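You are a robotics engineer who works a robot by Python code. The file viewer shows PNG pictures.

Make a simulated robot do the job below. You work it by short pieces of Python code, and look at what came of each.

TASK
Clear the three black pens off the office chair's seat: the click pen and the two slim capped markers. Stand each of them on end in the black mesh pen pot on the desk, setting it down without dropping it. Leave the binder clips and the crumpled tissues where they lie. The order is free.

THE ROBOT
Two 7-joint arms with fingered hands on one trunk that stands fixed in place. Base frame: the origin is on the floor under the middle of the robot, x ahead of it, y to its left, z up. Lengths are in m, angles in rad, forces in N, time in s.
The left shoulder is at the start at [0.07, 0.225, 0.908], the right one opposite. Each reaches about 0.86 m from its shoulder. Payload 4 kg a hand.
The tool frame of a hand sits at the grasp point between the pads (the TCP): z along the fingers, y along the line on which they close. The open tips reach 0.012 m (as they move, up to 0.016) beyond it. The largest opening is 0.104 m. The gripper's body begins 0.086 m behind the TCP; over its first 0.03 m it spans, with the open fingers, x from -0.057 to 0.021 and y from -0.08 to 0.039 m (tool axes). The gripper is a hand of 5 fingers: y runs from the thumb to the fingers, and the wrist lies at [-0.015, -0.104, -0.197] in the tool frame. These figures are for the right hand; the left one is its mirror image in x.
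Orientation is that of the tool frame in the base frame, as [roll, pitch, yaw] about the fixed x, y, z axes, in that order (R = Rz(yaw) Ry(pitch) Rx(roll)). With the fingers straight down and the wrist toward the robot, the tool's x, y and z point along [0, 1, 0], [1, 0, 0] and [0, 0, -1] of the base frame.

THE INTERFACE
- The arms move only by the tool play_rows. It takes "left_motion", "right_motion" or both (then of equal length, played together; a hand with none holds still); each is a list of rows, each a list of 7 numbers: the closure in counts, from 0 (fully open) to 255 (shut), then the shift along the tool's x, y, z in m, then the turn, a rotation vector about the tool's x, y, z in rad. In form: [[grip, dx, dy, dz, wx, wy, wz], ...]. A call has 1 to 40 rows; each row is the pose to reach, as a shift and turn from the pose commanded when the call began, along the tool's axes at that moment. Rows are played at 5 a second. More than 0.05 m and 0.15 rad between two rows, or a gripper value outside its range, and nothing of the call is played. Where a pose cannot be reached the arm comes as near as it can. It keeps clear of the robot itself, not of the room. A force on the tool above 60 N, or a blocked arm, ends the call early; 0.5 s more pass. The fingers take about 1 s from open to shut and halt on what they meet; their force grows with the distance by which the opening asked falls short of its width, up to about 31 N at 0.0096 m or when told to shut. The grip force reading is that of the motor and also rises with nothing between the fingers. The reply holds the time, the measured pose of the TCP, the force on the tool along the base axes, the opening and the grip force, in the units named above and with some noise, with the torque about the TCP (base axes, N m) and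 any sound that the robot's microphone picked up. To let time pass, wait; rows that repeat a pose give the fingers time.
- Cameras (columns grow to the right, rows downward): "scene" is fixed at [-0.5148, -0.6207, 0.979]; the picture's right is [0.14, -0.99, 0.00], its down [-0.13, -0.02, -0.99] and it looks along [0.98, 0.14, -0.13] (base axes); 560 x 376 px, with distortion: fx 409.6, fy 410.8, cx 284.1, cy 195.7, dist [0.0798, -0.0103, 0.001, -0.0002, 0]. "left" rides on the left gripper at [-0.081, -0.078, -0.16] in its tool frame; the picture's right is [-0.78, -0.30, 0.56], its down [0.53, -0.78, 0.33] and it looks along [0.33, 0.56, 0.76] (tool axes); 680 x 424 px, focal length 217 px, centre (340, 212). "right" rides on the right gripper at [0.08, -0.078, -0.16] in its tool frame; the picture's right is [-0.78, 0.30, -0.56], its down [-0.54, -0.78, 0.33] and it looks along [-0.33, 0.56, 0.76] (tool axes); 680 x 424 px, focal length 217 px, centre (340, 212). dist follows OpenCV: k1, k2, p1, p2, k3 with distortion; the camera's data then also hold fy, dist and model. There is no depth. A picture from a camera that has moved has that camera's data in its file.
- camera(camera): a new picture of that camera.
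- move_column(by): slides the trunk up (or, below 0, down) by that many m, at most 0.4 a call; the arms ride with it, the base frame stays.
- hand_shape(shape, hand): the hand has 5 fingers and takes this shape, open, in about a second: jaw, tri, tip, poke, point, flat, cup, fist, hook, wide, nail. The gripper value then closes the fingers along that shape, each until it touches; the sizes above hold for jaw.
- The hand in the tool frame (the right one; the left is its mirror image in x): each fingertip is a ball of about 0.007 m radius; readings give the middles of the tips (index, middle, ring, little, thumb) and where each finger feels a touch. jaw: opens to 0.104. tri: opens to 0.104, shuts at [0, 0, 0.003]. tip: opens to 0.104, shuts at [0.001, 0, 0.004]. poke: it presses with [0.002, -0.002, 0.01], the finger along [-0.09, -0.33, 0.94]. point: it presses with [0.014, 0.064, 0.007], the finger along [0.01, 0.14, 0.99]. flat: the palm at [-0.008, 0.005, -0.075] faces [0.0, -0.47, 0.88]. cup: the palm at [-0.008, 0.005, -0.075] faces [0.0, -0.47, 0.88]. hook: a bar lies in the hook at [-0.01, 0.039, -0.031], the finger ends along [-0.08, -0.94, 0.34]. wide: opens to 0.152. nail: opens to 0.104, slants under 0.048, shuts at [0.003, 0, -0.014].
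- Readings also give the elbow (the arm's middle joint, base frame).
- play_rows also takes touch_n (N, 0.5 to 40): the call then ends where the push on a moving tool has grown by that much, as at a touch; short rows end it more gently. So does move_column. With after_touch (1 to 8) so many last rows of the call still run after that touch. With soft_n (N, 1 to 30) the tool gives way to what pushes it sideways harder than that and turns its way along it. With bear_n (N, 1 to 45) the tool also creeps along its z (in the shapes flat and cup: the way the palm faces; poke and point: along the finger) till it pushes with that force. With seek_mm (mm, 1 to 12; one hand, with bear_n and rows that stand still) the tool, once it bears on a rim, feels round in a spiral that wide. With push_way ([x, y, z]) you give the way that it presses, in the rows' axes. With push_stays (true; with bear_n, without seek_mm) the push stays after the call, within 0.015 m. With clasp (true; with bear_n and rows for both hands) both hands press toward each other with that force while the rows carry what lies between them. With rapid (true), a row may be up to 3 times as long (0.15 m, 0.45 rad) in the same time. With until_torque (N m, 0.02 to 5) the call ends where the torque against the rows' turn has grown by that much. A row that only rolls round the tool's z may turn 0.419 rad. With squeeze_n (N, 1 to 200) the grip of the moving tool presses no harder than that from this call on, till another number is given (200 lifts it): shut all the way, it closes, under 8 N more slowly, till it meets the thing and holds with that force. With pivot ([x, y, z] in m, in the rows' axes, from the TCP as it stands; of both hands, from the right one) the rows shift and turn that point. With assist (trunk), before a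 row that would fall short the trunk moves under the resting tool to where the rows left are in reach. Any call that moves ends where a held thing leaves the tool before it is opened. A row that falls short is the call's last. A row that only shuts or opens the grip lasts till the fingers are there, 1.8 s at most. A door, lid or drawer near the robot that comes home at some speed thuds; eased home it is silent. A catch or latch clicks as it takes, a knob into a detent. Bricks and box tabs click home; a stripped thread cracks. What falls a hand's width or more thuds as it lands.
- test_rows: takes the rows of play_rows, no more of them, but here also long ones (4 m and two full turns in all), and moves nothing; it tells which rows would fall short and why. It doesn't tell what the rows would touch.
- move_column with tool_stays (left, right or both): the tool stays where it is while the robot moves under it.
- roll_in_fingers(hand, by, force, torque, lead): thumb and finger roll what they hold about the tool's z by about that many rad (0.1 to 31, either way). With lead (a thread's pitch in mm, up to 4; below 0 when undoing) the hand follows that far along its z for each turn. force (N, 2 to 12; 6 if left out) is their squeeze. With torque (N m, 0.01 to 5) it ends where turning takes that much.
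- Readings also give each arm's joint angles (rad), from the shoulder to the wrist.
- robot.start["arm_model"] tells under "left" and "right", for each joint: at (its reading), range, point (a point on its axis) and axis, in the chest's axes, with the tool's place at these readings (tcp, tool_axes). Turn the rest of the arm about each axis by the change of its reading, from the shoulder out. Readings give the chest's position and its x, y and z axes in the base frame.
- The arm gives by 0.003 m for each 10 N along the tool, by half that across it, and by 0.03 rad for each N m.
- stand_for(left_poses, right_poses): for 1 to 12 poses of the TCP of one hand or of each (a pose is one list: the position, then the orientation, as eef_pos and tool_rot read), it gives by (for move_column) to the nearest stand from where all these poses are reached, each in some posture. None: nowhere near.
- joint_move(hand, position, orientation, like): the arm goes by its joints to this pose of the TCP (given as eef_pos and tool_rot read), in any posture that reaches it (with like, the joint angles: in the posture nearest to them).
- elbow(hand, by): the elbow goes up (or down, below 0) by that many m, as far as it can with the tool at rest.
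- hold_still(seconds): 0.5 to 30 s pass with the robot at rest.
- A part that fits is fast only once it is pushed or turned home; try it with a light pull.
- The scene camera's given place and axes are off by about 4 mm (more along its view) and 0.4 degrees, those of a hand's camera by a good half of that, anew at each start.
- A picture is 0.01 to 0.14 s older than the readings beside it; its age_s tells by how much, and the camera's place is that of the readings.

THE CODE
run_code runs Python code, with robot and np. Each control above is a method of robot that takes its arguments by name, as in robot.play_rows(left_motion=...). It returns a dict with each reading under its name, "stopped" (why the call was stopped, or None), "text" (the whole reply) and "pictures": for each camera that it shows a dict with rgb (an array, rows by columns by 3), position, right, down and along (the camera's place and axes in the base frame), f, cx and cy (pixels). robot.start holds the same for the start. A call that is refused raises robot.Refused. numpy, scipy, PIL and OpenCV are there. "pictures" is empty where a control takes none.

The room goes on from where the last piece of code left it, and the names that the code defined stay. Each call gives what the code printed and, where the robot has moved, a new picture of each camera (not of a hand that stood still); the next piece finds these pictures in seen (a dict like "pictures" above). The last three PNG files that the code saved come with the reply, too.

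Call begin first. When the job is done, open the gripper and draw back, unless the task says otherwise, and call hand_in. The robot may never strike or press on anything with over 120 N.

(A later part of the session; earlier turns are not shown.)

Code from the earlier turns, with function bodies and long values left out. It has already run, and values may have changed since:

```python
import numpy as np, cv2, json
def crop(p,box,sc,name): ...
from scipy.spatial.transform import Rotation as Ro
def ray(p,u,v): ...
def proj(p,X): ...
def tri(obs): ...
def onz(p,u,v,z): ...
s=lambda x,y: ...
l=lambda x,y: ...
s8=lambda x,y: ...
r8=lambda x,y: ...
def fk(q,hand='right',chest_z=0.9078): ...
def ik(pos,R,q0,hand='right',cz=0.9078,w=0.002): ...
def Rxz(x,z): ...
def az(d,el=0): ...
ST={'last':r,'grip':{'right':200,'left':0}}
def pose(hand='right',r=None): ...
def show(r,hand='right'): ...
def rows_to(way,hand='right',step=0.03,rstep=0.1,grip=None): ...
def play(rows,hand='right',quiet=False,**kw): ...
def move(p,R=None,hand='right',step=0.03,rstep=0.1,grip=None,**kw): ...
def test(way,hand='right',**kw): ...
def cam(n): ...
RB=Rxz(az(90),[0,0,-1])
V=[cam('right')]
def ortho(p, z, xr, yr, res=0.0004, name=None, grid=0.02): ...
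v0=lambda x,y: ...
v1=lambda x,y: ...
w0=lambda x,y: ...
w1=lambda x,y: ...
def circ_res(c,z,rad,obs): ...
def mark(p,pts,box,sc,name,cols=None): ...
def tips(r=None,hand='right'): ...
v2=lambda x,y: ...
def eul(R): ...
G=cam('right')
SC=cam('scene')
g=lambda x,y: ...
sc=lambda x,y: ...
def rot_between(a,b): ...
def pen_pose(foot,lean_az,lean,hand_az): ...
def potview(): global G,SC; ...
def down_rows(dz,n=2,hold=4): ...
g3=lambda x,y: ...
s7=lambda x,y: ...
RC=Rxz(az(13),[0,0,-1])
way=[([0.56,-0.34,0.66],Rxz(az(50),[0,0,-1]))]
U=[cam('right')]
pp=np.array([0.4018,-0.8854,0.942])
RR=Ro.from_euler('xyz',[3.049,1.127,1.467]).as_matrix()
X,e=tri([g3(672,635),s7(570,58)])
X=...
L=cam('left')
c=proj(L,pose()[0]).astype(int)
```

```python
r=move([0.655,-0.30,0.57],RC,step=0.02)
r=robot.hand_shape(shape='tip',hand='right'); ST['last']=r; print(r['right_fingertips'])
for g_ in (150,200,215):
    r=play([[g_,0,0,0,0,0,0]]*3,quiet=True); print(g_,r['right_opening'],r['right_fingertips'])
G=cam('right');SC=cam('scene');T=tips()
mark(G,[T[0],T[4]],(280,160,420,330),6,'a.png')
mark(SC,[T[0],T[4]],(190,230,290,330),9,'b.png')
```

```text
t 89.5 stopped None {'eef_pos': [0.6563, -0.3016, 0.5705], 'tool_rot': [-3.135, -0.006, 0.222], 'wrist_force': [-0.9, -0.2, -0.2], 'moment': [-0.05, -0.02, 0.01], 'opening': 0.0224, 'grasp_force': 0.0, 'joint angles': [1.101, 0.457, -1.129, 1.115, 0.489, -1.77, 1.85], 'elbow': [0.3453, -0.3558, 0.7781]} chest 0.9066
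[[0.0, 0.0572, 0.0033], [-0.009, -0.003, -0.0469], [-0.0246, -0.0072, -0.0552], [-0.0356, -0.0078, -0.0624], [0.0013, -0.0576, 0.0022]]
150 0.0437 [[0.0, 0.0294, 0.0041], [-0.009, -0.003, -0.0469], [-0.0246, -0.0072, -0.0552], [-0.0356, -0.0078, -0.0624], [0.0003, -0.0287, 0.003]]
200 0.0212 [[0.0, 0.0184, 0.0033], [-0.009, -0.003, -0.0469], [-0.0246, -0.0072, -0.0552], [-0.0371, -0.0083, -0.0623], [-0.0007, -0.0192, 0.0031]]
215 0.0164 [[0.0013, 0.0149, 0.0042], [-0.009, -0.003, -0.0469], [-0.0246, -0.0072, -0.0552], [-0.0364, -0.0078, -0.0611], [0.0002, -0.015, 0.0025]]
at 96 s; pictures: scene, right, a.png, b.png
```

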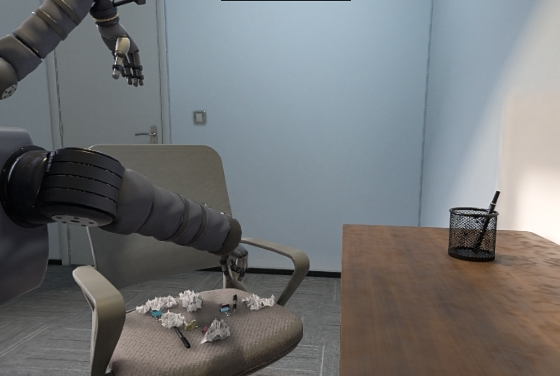

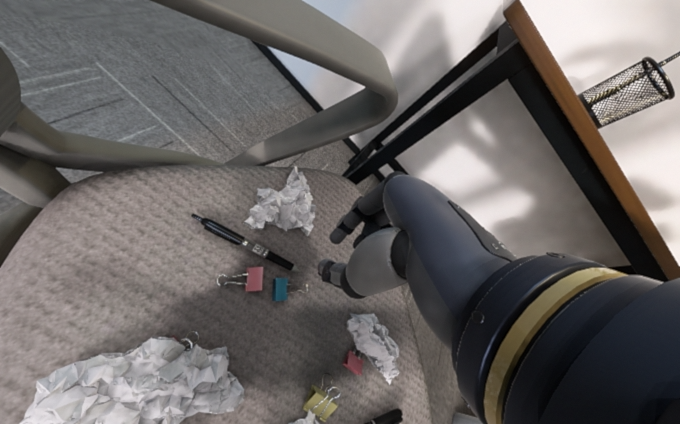

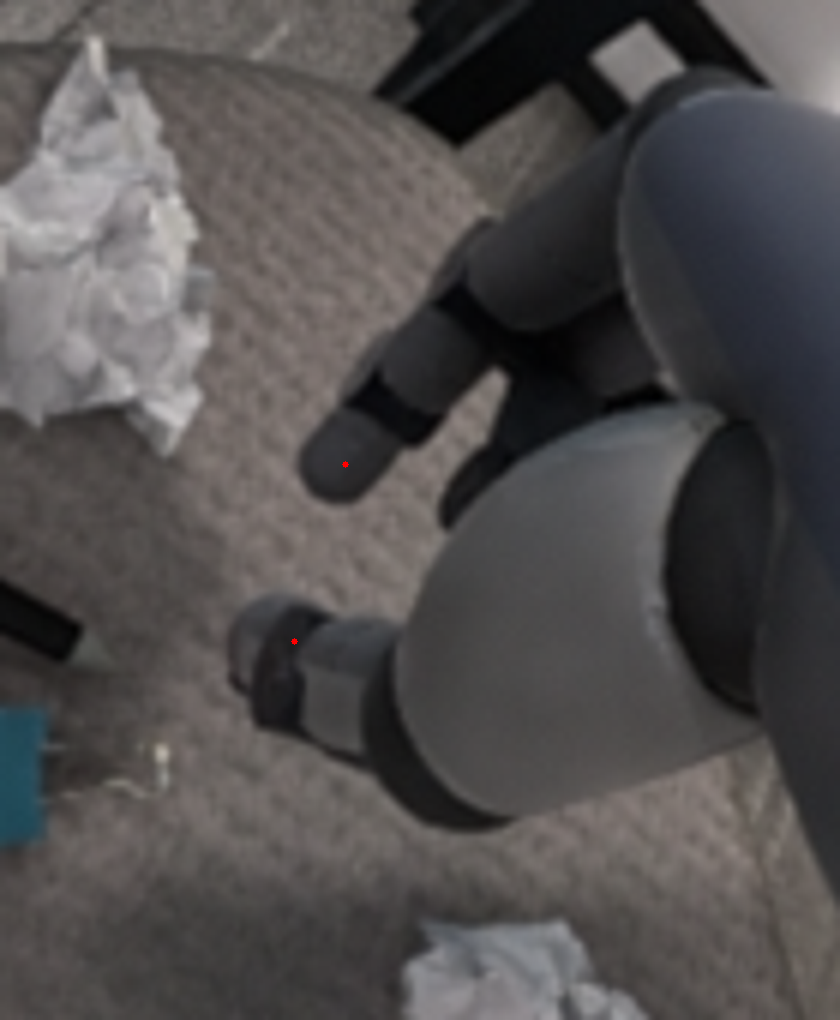

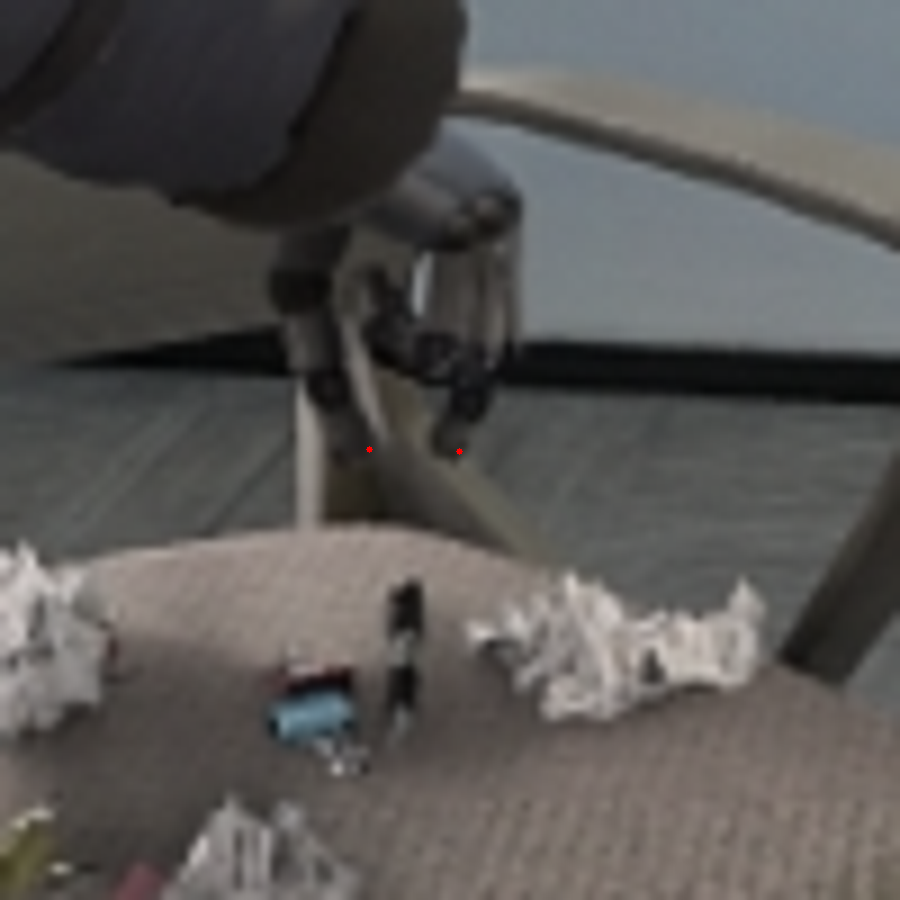

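```python
RC=Rxz(az(12.6),[0,0,-1])
PC=np.array([0.6746,-0.298])
r=move([*PC,0.52],RC,step=0.015)
r=move([*PC,0.492],RC,step=0.006,touch_n=1.5)
G=cam('right');SC=cam('scene');T=tips();print(T[0],T[4])
mark(G,[T[0],T[4],[*T[0][:2],0.4725],[*T[4][:2],0.4725]],(240,180,400,320),6,'a.png',cols=[(255,0,0)]*2+[(0,255,0)]*2)
mark(SC,[T[0],T[4]],(200,270,280,330),12,'b.png')
```

```text
t 97.0 stopped None {'eef_pos': [0.6732, -0.2966, 0.5211], 'tool_rot': [3.14, -0.002, 0.223], 'wrist_force': [-0.2, 0.8, 0.4], 'moment': [0.02, 0.01, -0.02], 'opening': 0.0165, 'grasp_force': 0.1, 'joint angles': [1.077, 0.344, -1.148, 0.876, 0.438, -1.616, 1.834], 'elbow': [0.3552, -0.3183, 0.7624]} chest 0.9067
t 98.6 stopped None {'eef_pos': [0.6742, -0.2981, 0.4909], 'tool_rot': [3.139, 0.006, 0.222], 'wrist_force': [0.9, 0.7, 0.2], 'moment': [0.01, -0.04, -0.01], 'opening': 0.0165, 'grasp_force': 0.1, 'joint angles': [1.054, 0.298, -1.152, 0.768, 0.419, -1.539, 1.831], 'elbow': [0.3527, -0.3069, 0.7547]} chest 0.9067
[ 0.6787 -0.3124  0.4867] [ 0.6711 -0.2834  0.4884]
at 99 s; pictures: scene, right, a.png, b.png
```

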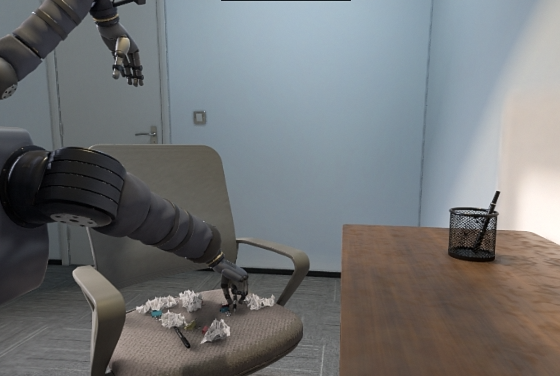

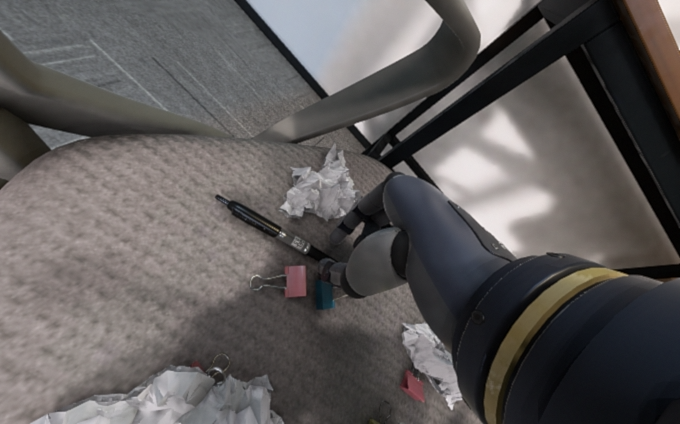

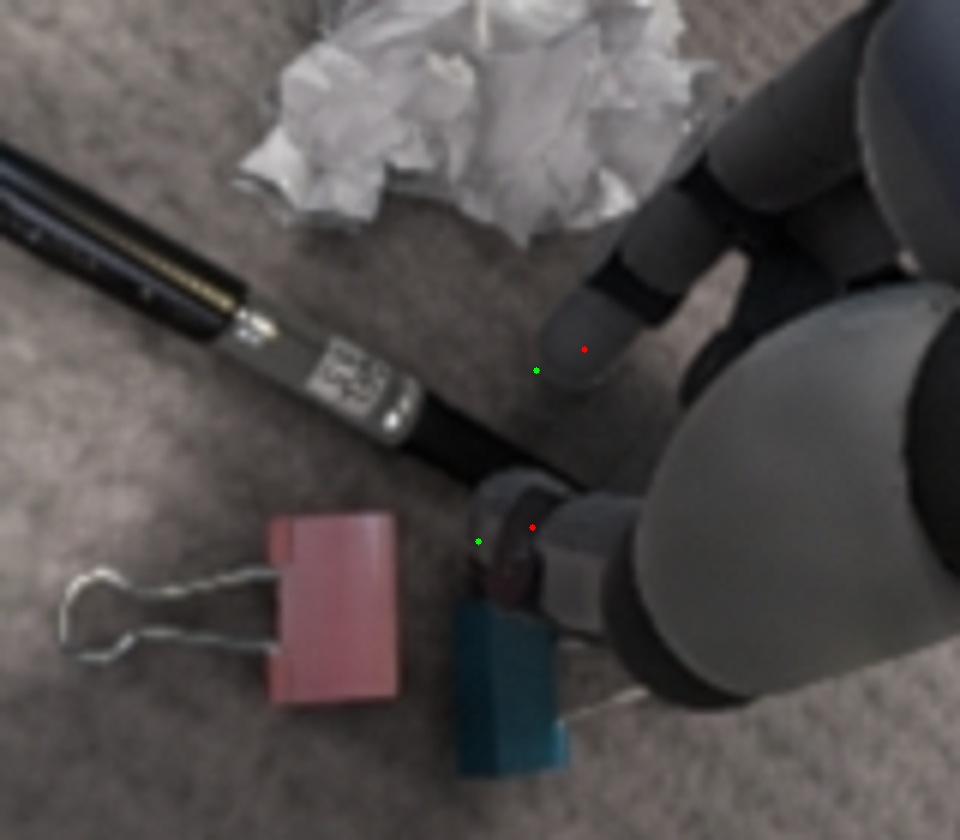

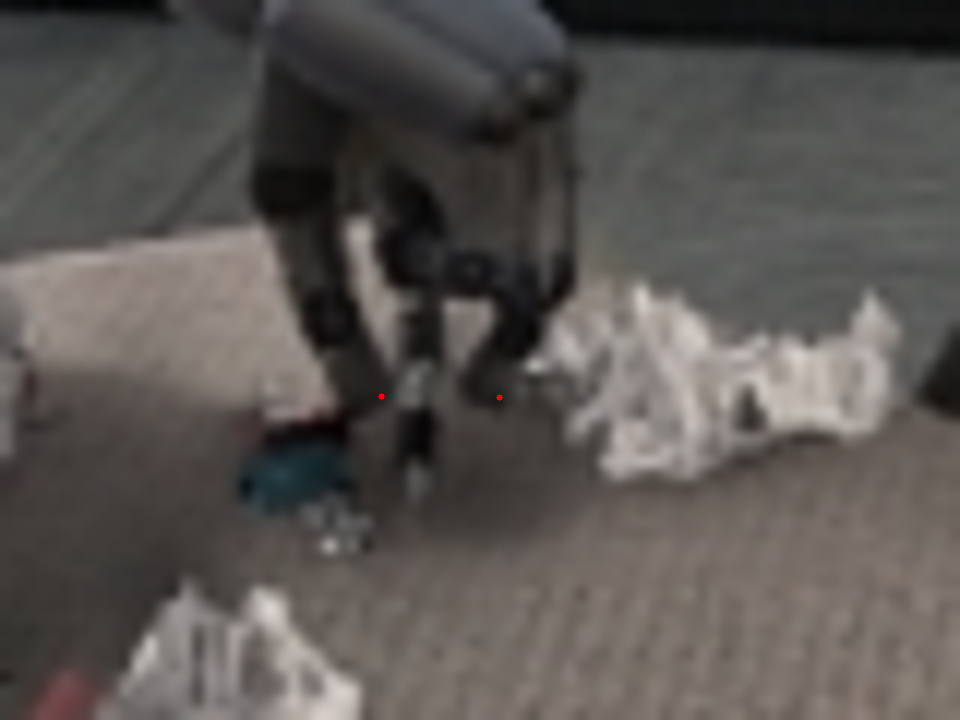

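```python
r=move([0.6755,-0.2979,0.472],RC,step=0.0015,touch_n=1.5)
G=cam('right');SC=cam('scene');T=tips();print(T[0],T[4])
mark(G,[T[0],T[4]],(240,180,400,320),6,'a.png')
mark(SC,[],(200,270,280,330),12,'b.png')
```

```text
t 101.5 stopped stopped in row 12 (right hand): the force on the tool changed by as much as was asked; the commanded pose now lies on the row's line, as far along as the tool got {'eef_pos': [0.6753, -0.2978, 0.4774], 'tool_rot': [3.141, -0.001, 0.219], 'wrist_force': [-0.4, 0.3, 1.7], 'moment': [-0.01, 0.01, -0.01], 'opening': 0.0165, 'grasp_force': 0.0, 'joint angles': [1.045, 0.272, -1.15, 0.705, 0.407, -1.492, 1.834], 'elbow': [0.3538, -0.2968, 0.7522]} chest 0.9066
   > right_touch: [-, -, -, -, [0.0033, -0.018, 0.0122]]
   > stopped in row 12 (right hand): the force on the tool changed by as much as was asked; the commanded pose now lies on the row's line, as far along as the tool got
[ 0.6798 -0.3121  0.4732] [ 0.6722 -0.2831  0.4749]
at 101 s; pictures: scene, right, a.png, b.png
```

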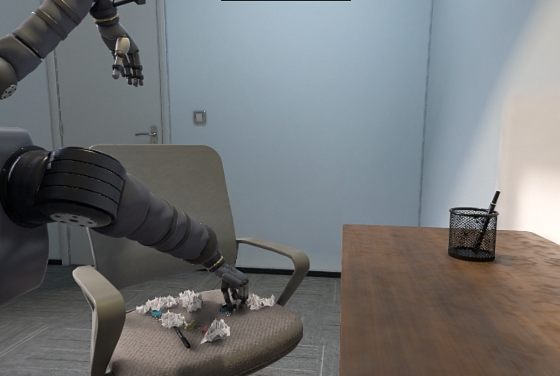

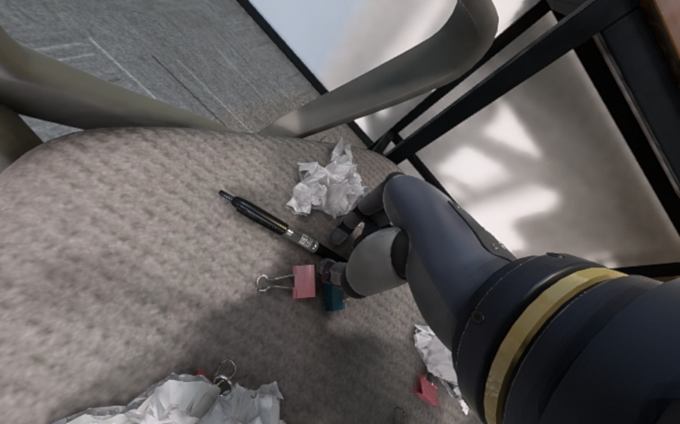

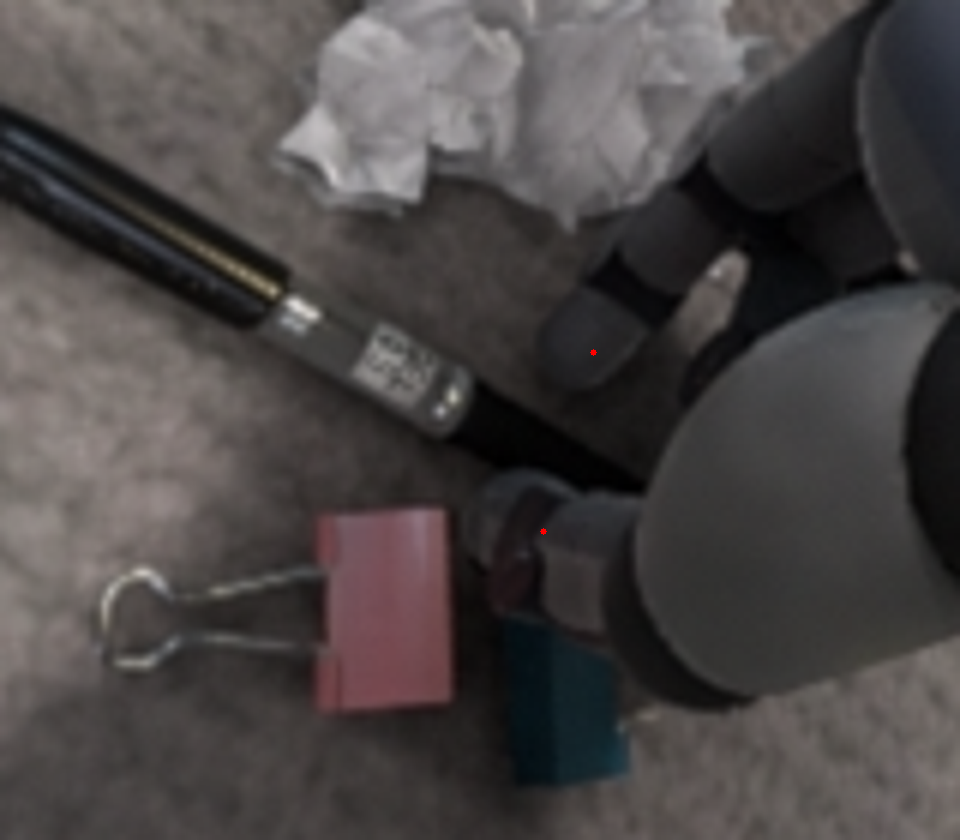

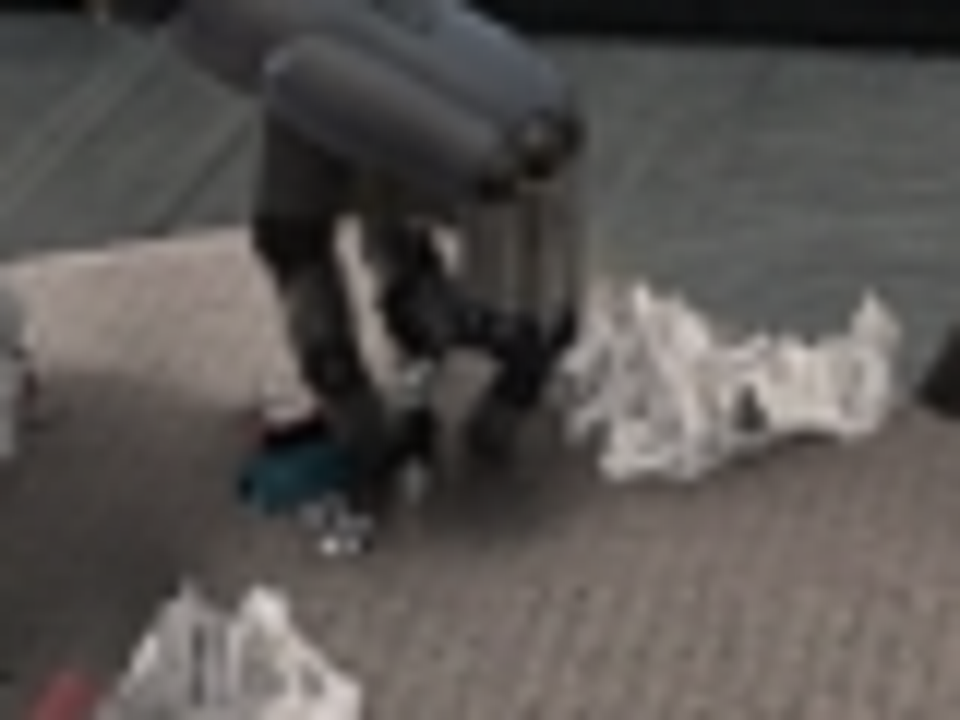

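```python
r=play([[255,0,0,0,0,0,0]]*4,bear_n=2,squeeze_n=6)
print(r['right_fingertips'])
G=cam('right'); crop(G,(200,160,400,320),5,'c.png')
r=play([[255,0,0,-0.006*i,0,0,0] for i in (1,2,3,4)]+[[255,0,0,-0.024,0,0,0]]*2)
G=cam('right');SC=cam('scene')
crop(G,(200,160,400,320),5,'a.png')
mark(SC,[],(200,270,280,330),12,'b.png')
```

```text
t 103.9 stopped None {'eef_pos': [0.6755, -0.2978, 0.4773], 'tool_rot': [3.141, -0.001, 0.219], 'wrist_force': [-0.3, 0.5, 1.7], 'mean force': [-0.35, -0.02, 2.29], 'moment': [0.07, -0.01, -0.02], 'opening': 0.0068, 'grasp_force': 6.2, 'joint angles': [1.045, 0.271, -1.15, 0.702, 0.407, -1.492, 1.834], 'elbow': [0.3548, -0.296, 0.7517]} chest 0.9066
   > right_touch: [[0.0007, 0.0053, 0.005], -, -, -, [0.0003, -0.005, 0.0041]]
[[0.001, 0.0105, 0.004], [-0.0078, -0.0019, -0.0579], [-0.0241, -0.0061, -0.0655], [-0.0369, -0.0066, -0.0694], [0.0004, -0.011, 0.0026]]
t 105.2 stopped None {'eef_pos': [0.6759, -0.2983, 0.5006], 'tool_rot': [3.141, 0.001, 0.219], 'wrist_force': [0.2, -0.3, 0.3], 'mean force': [-0.09, 0.38, -0.19], 'moment': [-0.01, -0.03, 0.0], 'opening': 0.0084, 'grasp_force': 5.9, 'joint angles': [1.058, 0.309, -1.134, 0.794, 0.412, -1.562, 1.829], 'elbow': [0.3535, -0.3057, 0.7582]} chest 0.9066
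   > right_touch: [[0.0009, 0.0052, 0.0057], -, -, -, [0.0002, -0.0058, 0.005]]
at 105 s; pictures: scene, right, c.png, a.png, b.png
```

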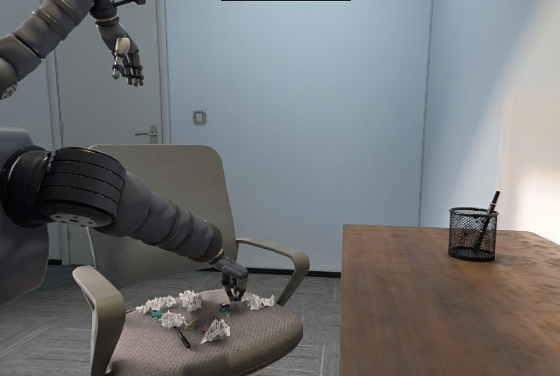

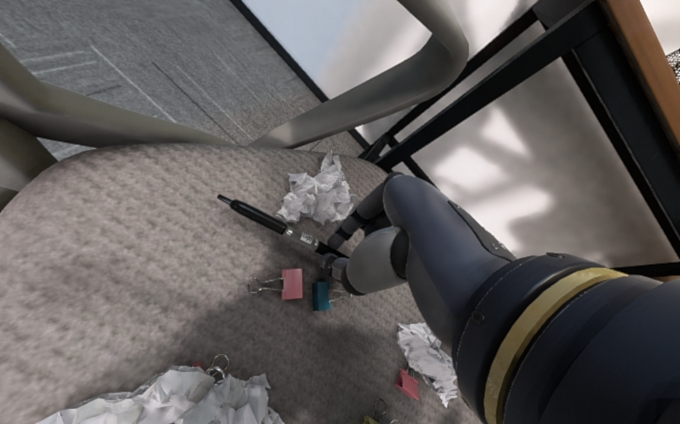

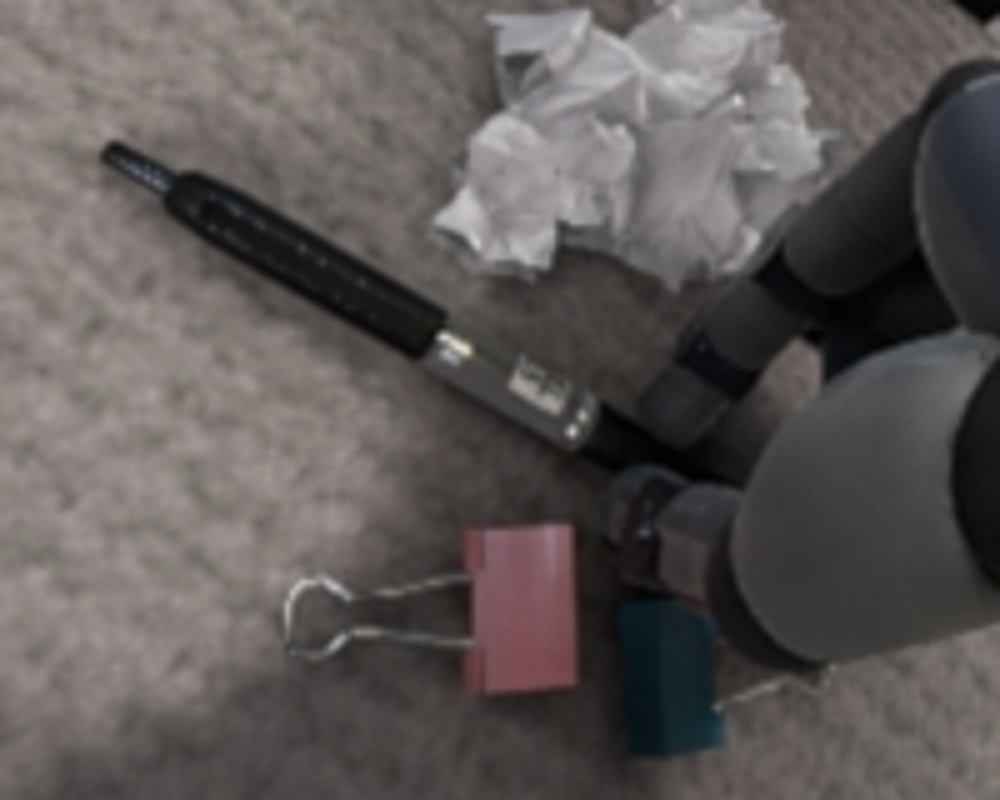

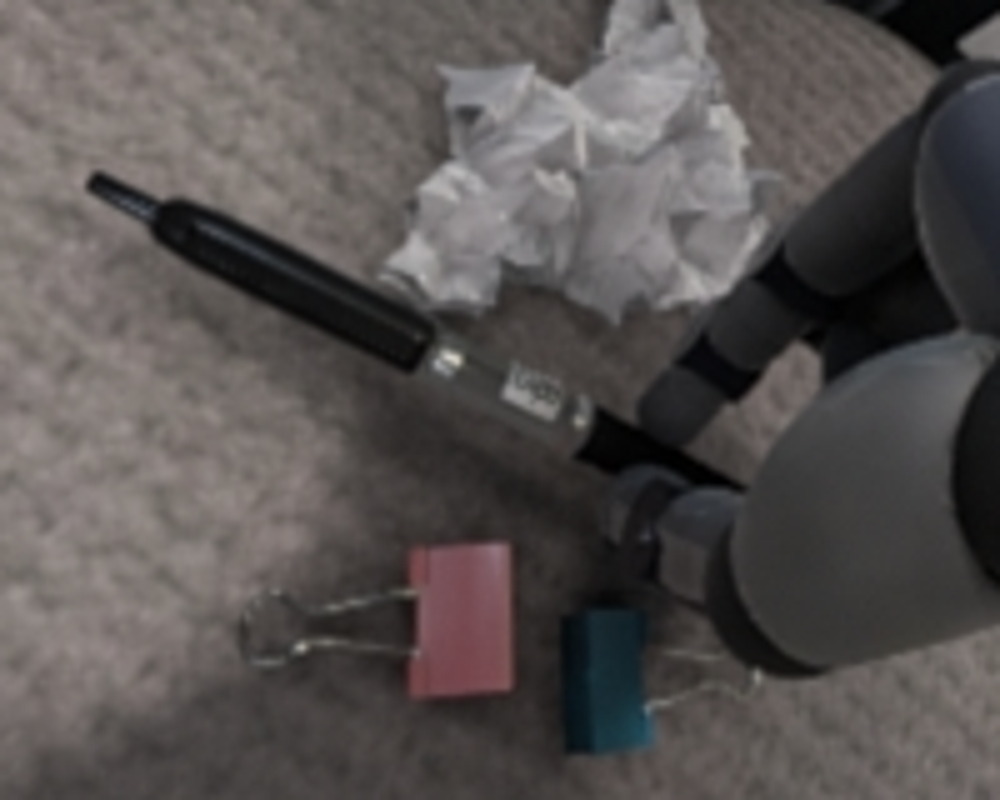

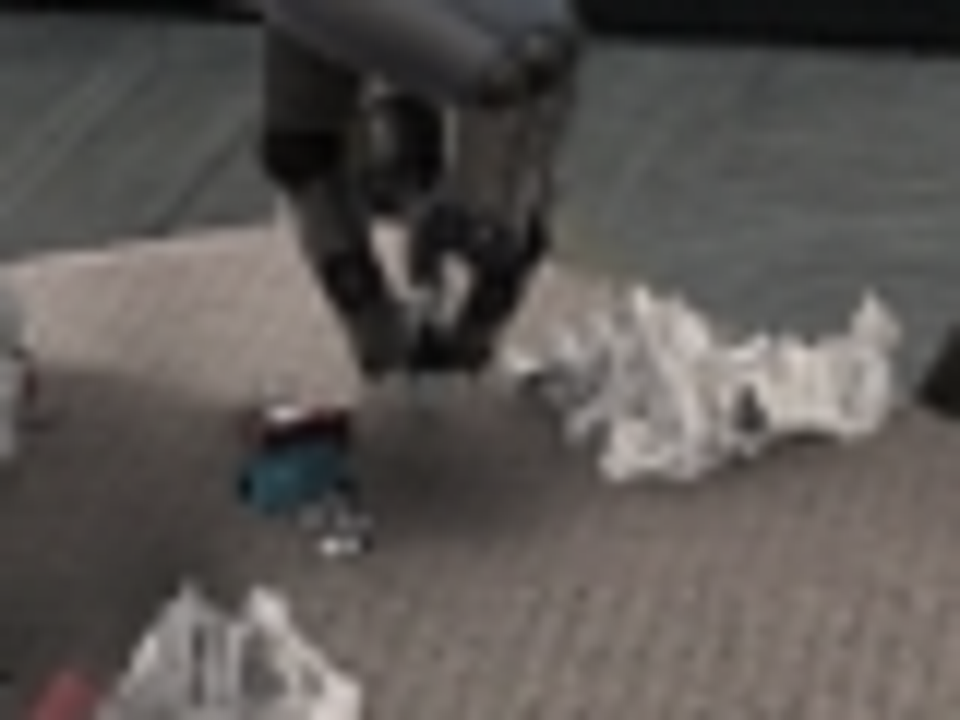

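```python
way=[([0.672,-0.299,0.545],RC),([0.585,-0.345,0.545],RB),([0.585,-0.345,0.51],RB)]
test(way,step=0.008,rstep=0.06)
r=play(rows_to(way,step=0.008,rstep=0.06))
G=cam('right');SC=cam('scene')
crop(G,(160,140,420,340),4,'a.png')
crop(SC,(190,260,310,350),8,'b.png')
```

```text
every row is in reach
right fingertips at the last pose, as now bent (base frame): [[0.593, -0.344, 0.506], [0.582, -0.353, 0.569], [0.58, -0.37, 0.575], [0.579, -0.382, 0.581], [0.573, -0.345, 0.508]]
t 112.3 stopped None {'eef_pos': [0.5844, -0.3458, 0.5096], 'tool_rot': [-3.141, -0.002, 1.571], 'wrist_force': [0.3, 0.1, 0.0], 'moment': [0.0, 0.01, -0.02], 'opening': 0.0063, 'grasp_force': 5.9, 'joint angles': [0.853, 1.033, -1.204, 1.595, 0.764, -0.796, 0.771], 'elbow': [0.2151, -0.5, 0.795]} chest 0.907
   > right_touch: [[0.0006, 0.0051, 0.0062], -, -, -, [-0.0005, -0.006, 0.0053]]
at 112 s; pictures: scene, right, a.png, b.png
```

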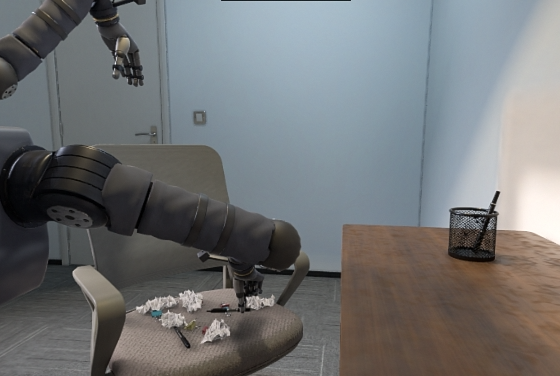

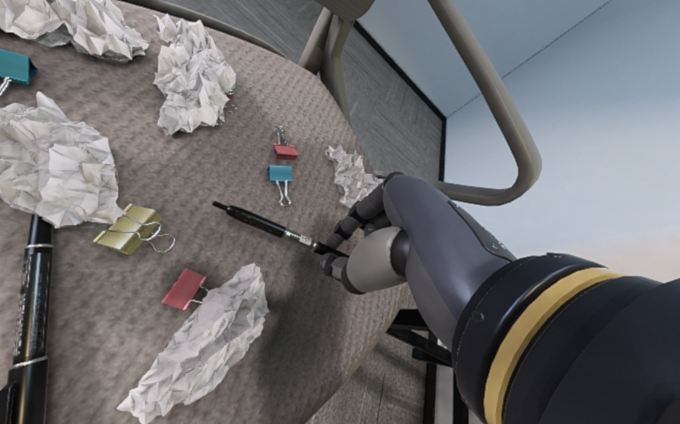

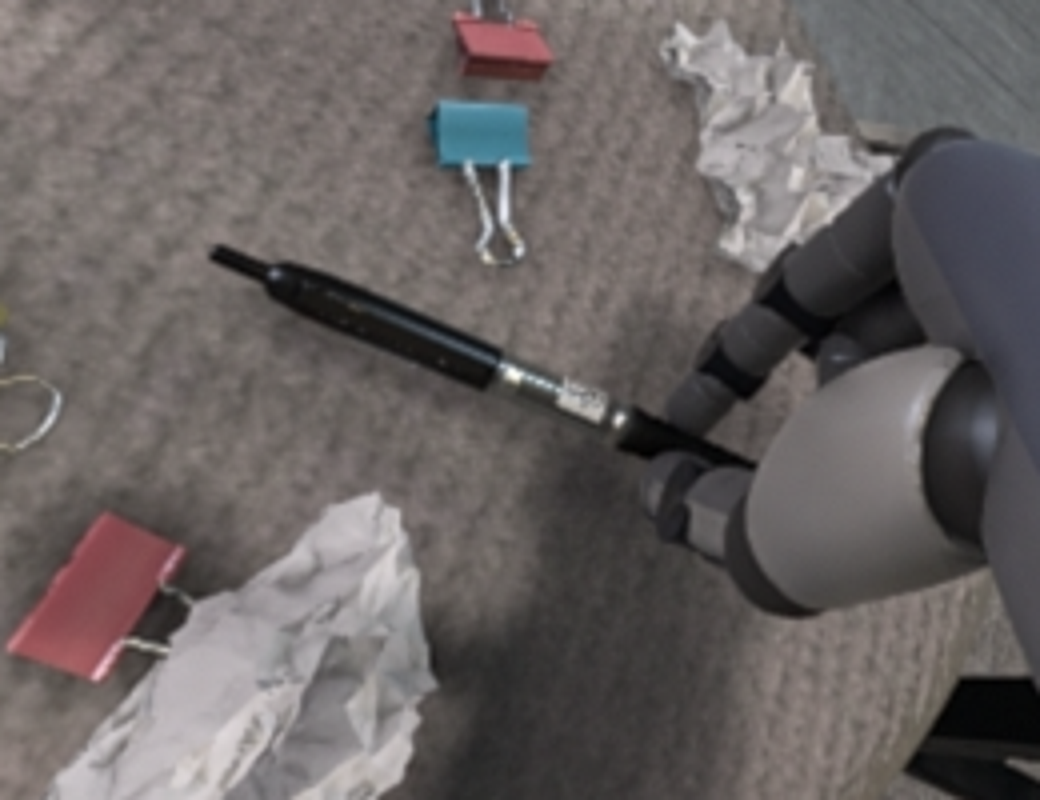

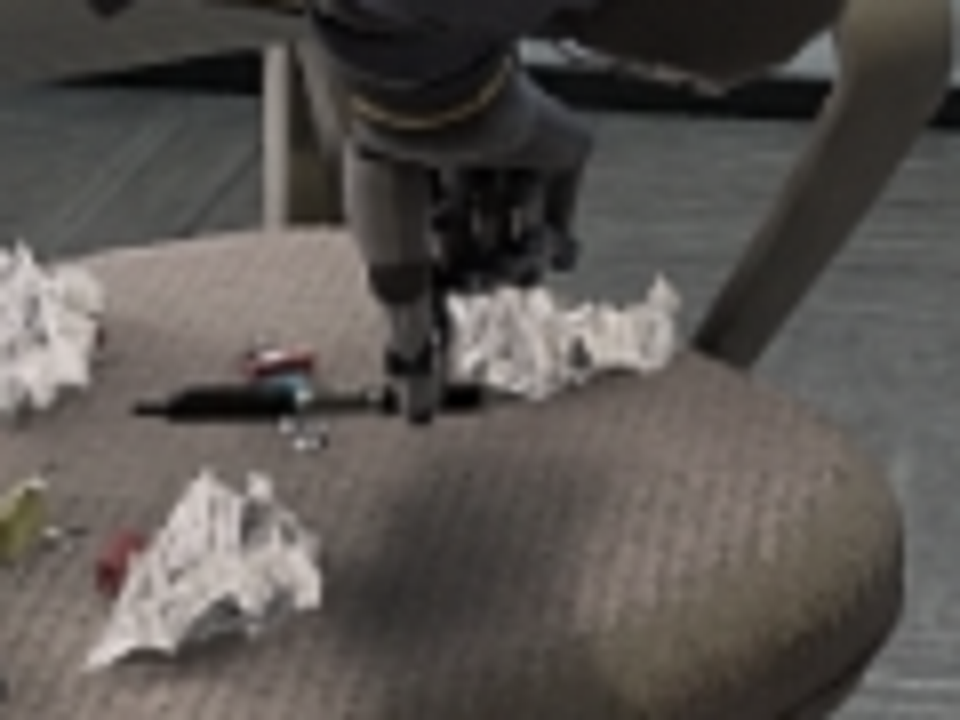

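```python
r=move([0.585,-0.345,0.49],RB,step=0.005)
r=move([0.585,-0.345,0.472],RB,step=0.0015,touch_n=1.5)
r=play([[g_,0,0,0,0,0,0] for g_ in (235,225,215,205,200,200)])
r=move([0.585,-0.357,0.484],RB,step=0.004)
G=cam('right');SC=cam('scene');T=tips()
mark(G,[T[0],T[4],[*T[0][:2],0.4725],[*T[4][:2],0.4725]],(160,140,420,340),4,'a.png',cols=[(255,0,0)]*2+[(0,255,0)]*2)
crop(SC,(190,260,310,350),8,'b.png')
ortho(G,0.470,(0.53,0.65),(-0.40,-0.22),res=0.0002,grid=0.01,name='c.png')
```

```text
t 113.6 stopped None {'eef_pos': [0.5849, -0.3443, 0.4908], 'tool_rot': [3.141, -0.002, 1.57], 'wrist_force': [-0.4, 0.2, -0.1], 'moment': [0.04, 0.01, 0.02], 'opening': 0.0033, 'grasp_force': 6.0, 'joint angles': [0.852, 1.011, -1.244, 1.553, 0.738, -0.754, 0.796], 'elbow': [0.2172, -0.4967, 0.7861]} chest 0.9063
t 114.2 stopped stopped in row 1 (right hand): the held thing left the tool; the commanded pose is now the measured one {'eef_pos': [0.5849, -0.3442, 0.4906], 'tool_rot': [3.141, -0.004, 1.57], 'wrist_force': [-0.1, 0.4, 0.2], 'moment': [0.02, 0.02, -0.02], 'opening': 0.0001, 'grasp_force': 5.9, 'joint angles': [0.85, 1.011, -1.243, 1.553, 0.738, -0.752, 0.796], 'elbow': [0.2179, -0.4947, 0.7846]} chest 0.9063
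   > stopped in row 1 (right hand): the held thing left the tool; the commanded pose is now the measured one
t 116.2 stopped None {'eef_pos': [0.585, -0.3443, 0.4906], 'tool_rot': [3.141, -0.002, 1.57], 'wrist_force': [-0.1, -0.8, 0.2], 'mean force': [-0.12, -0.17, 0.01], 'moment': [-0.02, 0.04, 0.0], 'opening': 0.0241, 'grasp_force': 0.0, 'joint angles': [0.85, 1.011, -1.243, 1.553, 0.738, -0.752, 0.796], 'elbow': [0.2179, -0.4947, 0.7846]} chest 0.9063
t 117.4 stopped None {'eef_pos': [0.5857, -0.3567, 0.4842], 'tool_rot': [3.141, -0.004, 1.57], 'wrist_force': [0.6, -0.2, -0.4], 'moment': [-0.02, -0.02, 0.03], 'opening': 0.0242, 'grasp_force': 0.1, 'joint angles': [0.84, 1.019, -1.244, 1.522, 0.759, -0.716, 0.764], 'elbow': [0.2157, -0.4963, 0.7877]} chest 0.9063
at 117 s; pictures: scene, right, a.png, b.png, c.png
```

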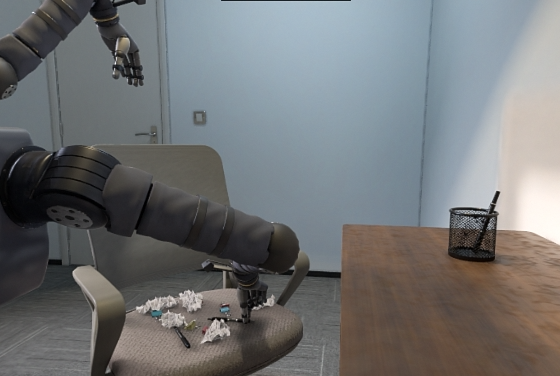

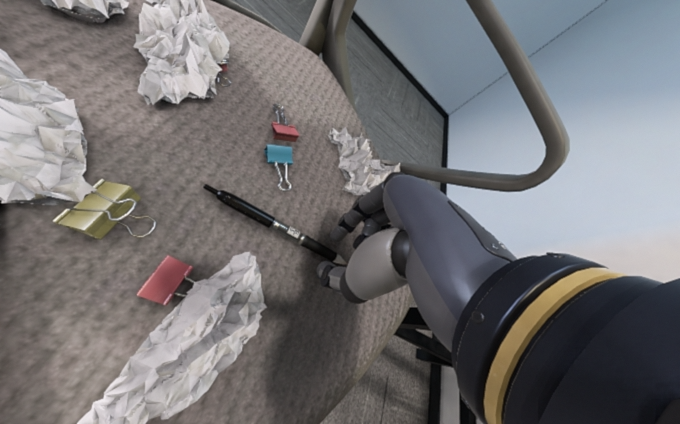

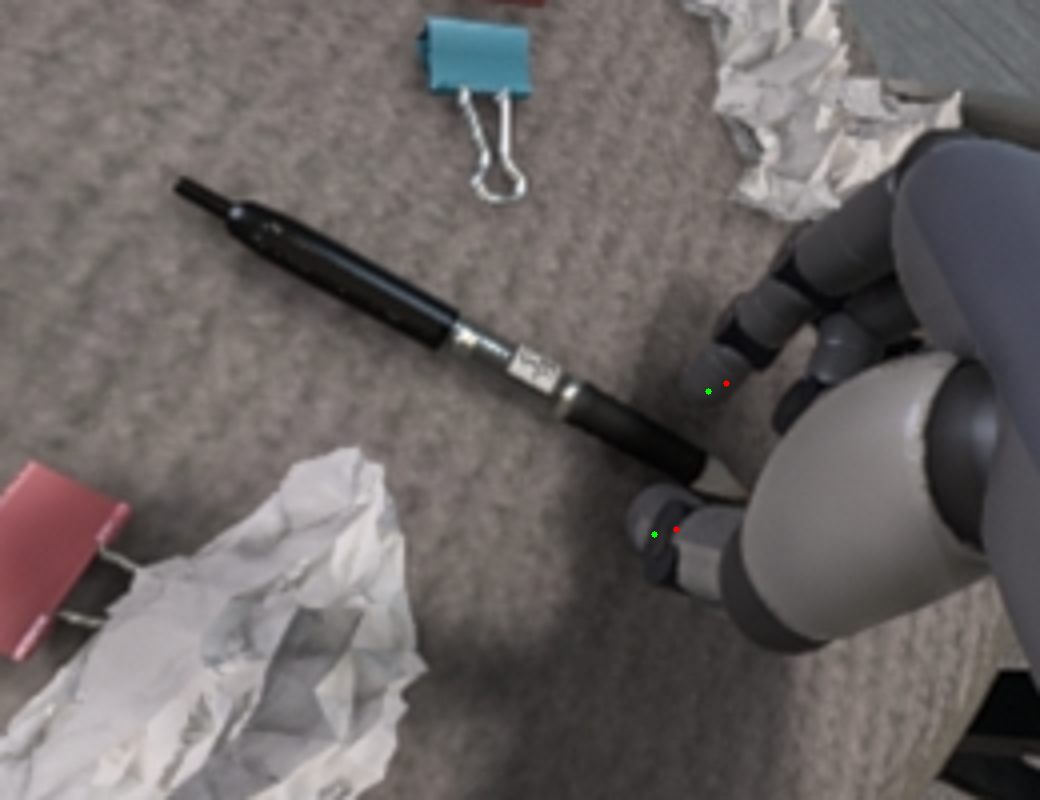

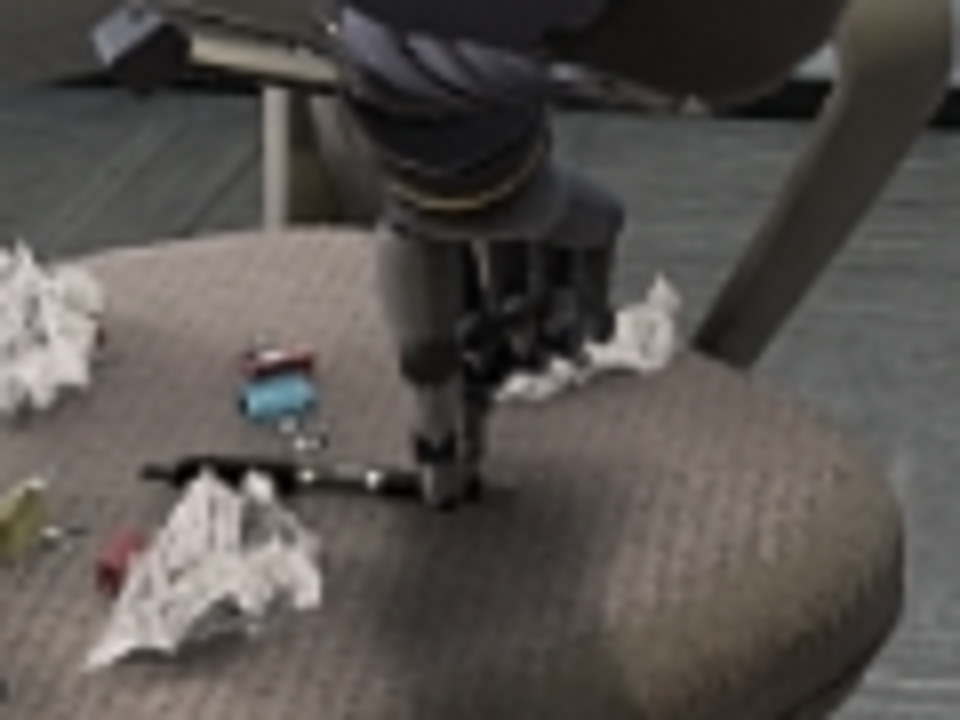

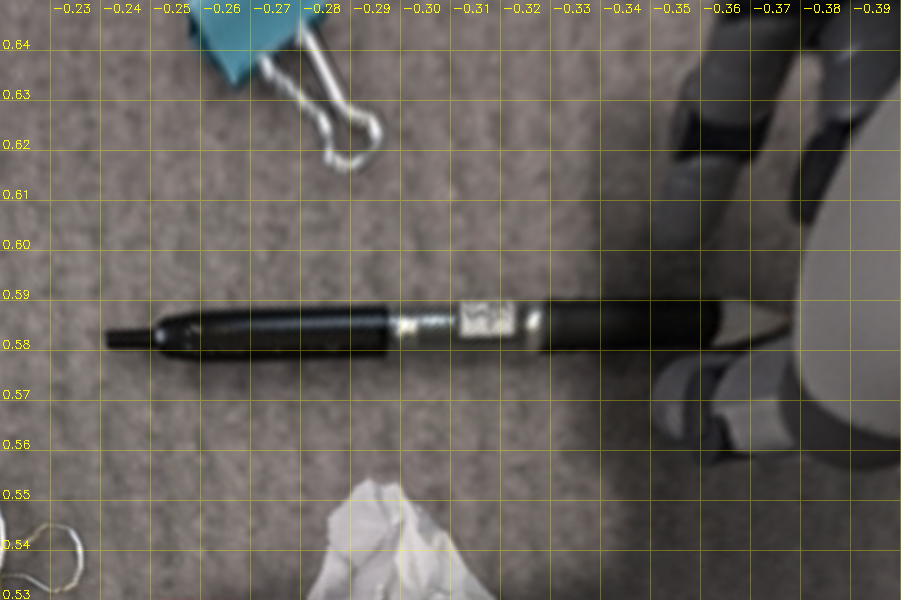

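```python
r=move([0.585,-0.357,0.535],RB,step=0.012)
r=robot.hand_shape(shape='nail',hand='right'); ST['last']=r
r=play([[200,0,0,0,0,0,0]]*4)
RC2=Rxz(az(91.4),[0,0,-1])
r=move([0.5853,-0.3575,0.475],RC2,step=0.01)
r=move([0.5853,-0.3575,0.452],RC2,step=0.002,touch_n=2.5)
G=cam('right');T=tips();print(T[0],T[4])
mark(G,[T[0],T[4]],(160,140,420,340),4,'a.png')
```

```text
t 119.1 stopped None {'eef_pos': [0.5833, -0.3576, 0.5353], 'tool_rot': [3.14, 0.002, 1.569], 'wrist_force': [0.9, 0.4, 0.1], 'moment': [0.03, -0.01, -0.02], 'opening': 0.0242, 'grasp_force': 0.0, 'joint angles': [0.901, 1.079, -1.208, 1.632, 0.817, -0.827, 0.742], 'elbow': [0.2121, -0.508, 0.8077]} chest 0.9063
t 122.7 stopped None {'eef_pos': [0.5834, -0.3577, 0.535], 'tool_rot': [3.141, 0.002, 1.569], 'wrist_force': [0.3, -0.4, -0.1], 'mean force': [0.06, 0.03, 0.03], 'moment': [-0.02, -0.01, -0.03], 'opening': 0.0232, 'grasp_force': 0.1, 'joint angles': [0.901, 1.077, -1.21, 1.632, 0.817, -0.827, 0.742], 'elbow': [0.2121, -0.508, 0.8077]} chest 0.9063
t 124.5 stopped None {'eef_pos': [0.5853, -0.3579, 0.4756], 'tool_rot': [-3.14, 0.002, 1.597], 'wrist_force': [-0.1, -0.3, 0.0], 'moment': [0.0, -0.01, -0.01], 'opening': 0.0232, 'grasp_force': 0.0, 'joint angles': [0.82, 1.004, -1.229, 1.494, 0.768, -0.696, 0.714], 'elbow': [0.2182, -0.4922, 0.7807]} chest 0.9063
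t 127.3 stopped stopped in row 11 (right hand): the force on the tool changed by as much as was asked; the commanded pose now lies on the row's line, as far along as the tool got {'eef_pos': [0.5861, -0.3576, 0.4584], 'tool_rot': [-3.141, 0.004, 1.596], 'wrist_force': [-0.1, -0.5, 1.1], 'moment': [0.0, -0.04, 0.0], 'opening': 0.0228, 'grasp_force': 0.1, 'joint angles': [0.815, 0.979, -1.262, 1.447, 0.747, -0.649, 0.733], 'elbow': [0.2194, -0.4882, 0.7772]} chest 0.9086
   > right_touch: [[0.0057, 0.0138, -0.0075], -, -, -, -]
   > stopped in row 11 (right hand): the force on the tool changed by as much as was asked; the commanded pose now lies on the row's line, as far along as the tool got
[ 0.6042 -0.3542  0.4724] [ 0.5668 -0.3561  0.4733]
at 127 s; pictures: scene, right, a.png
```

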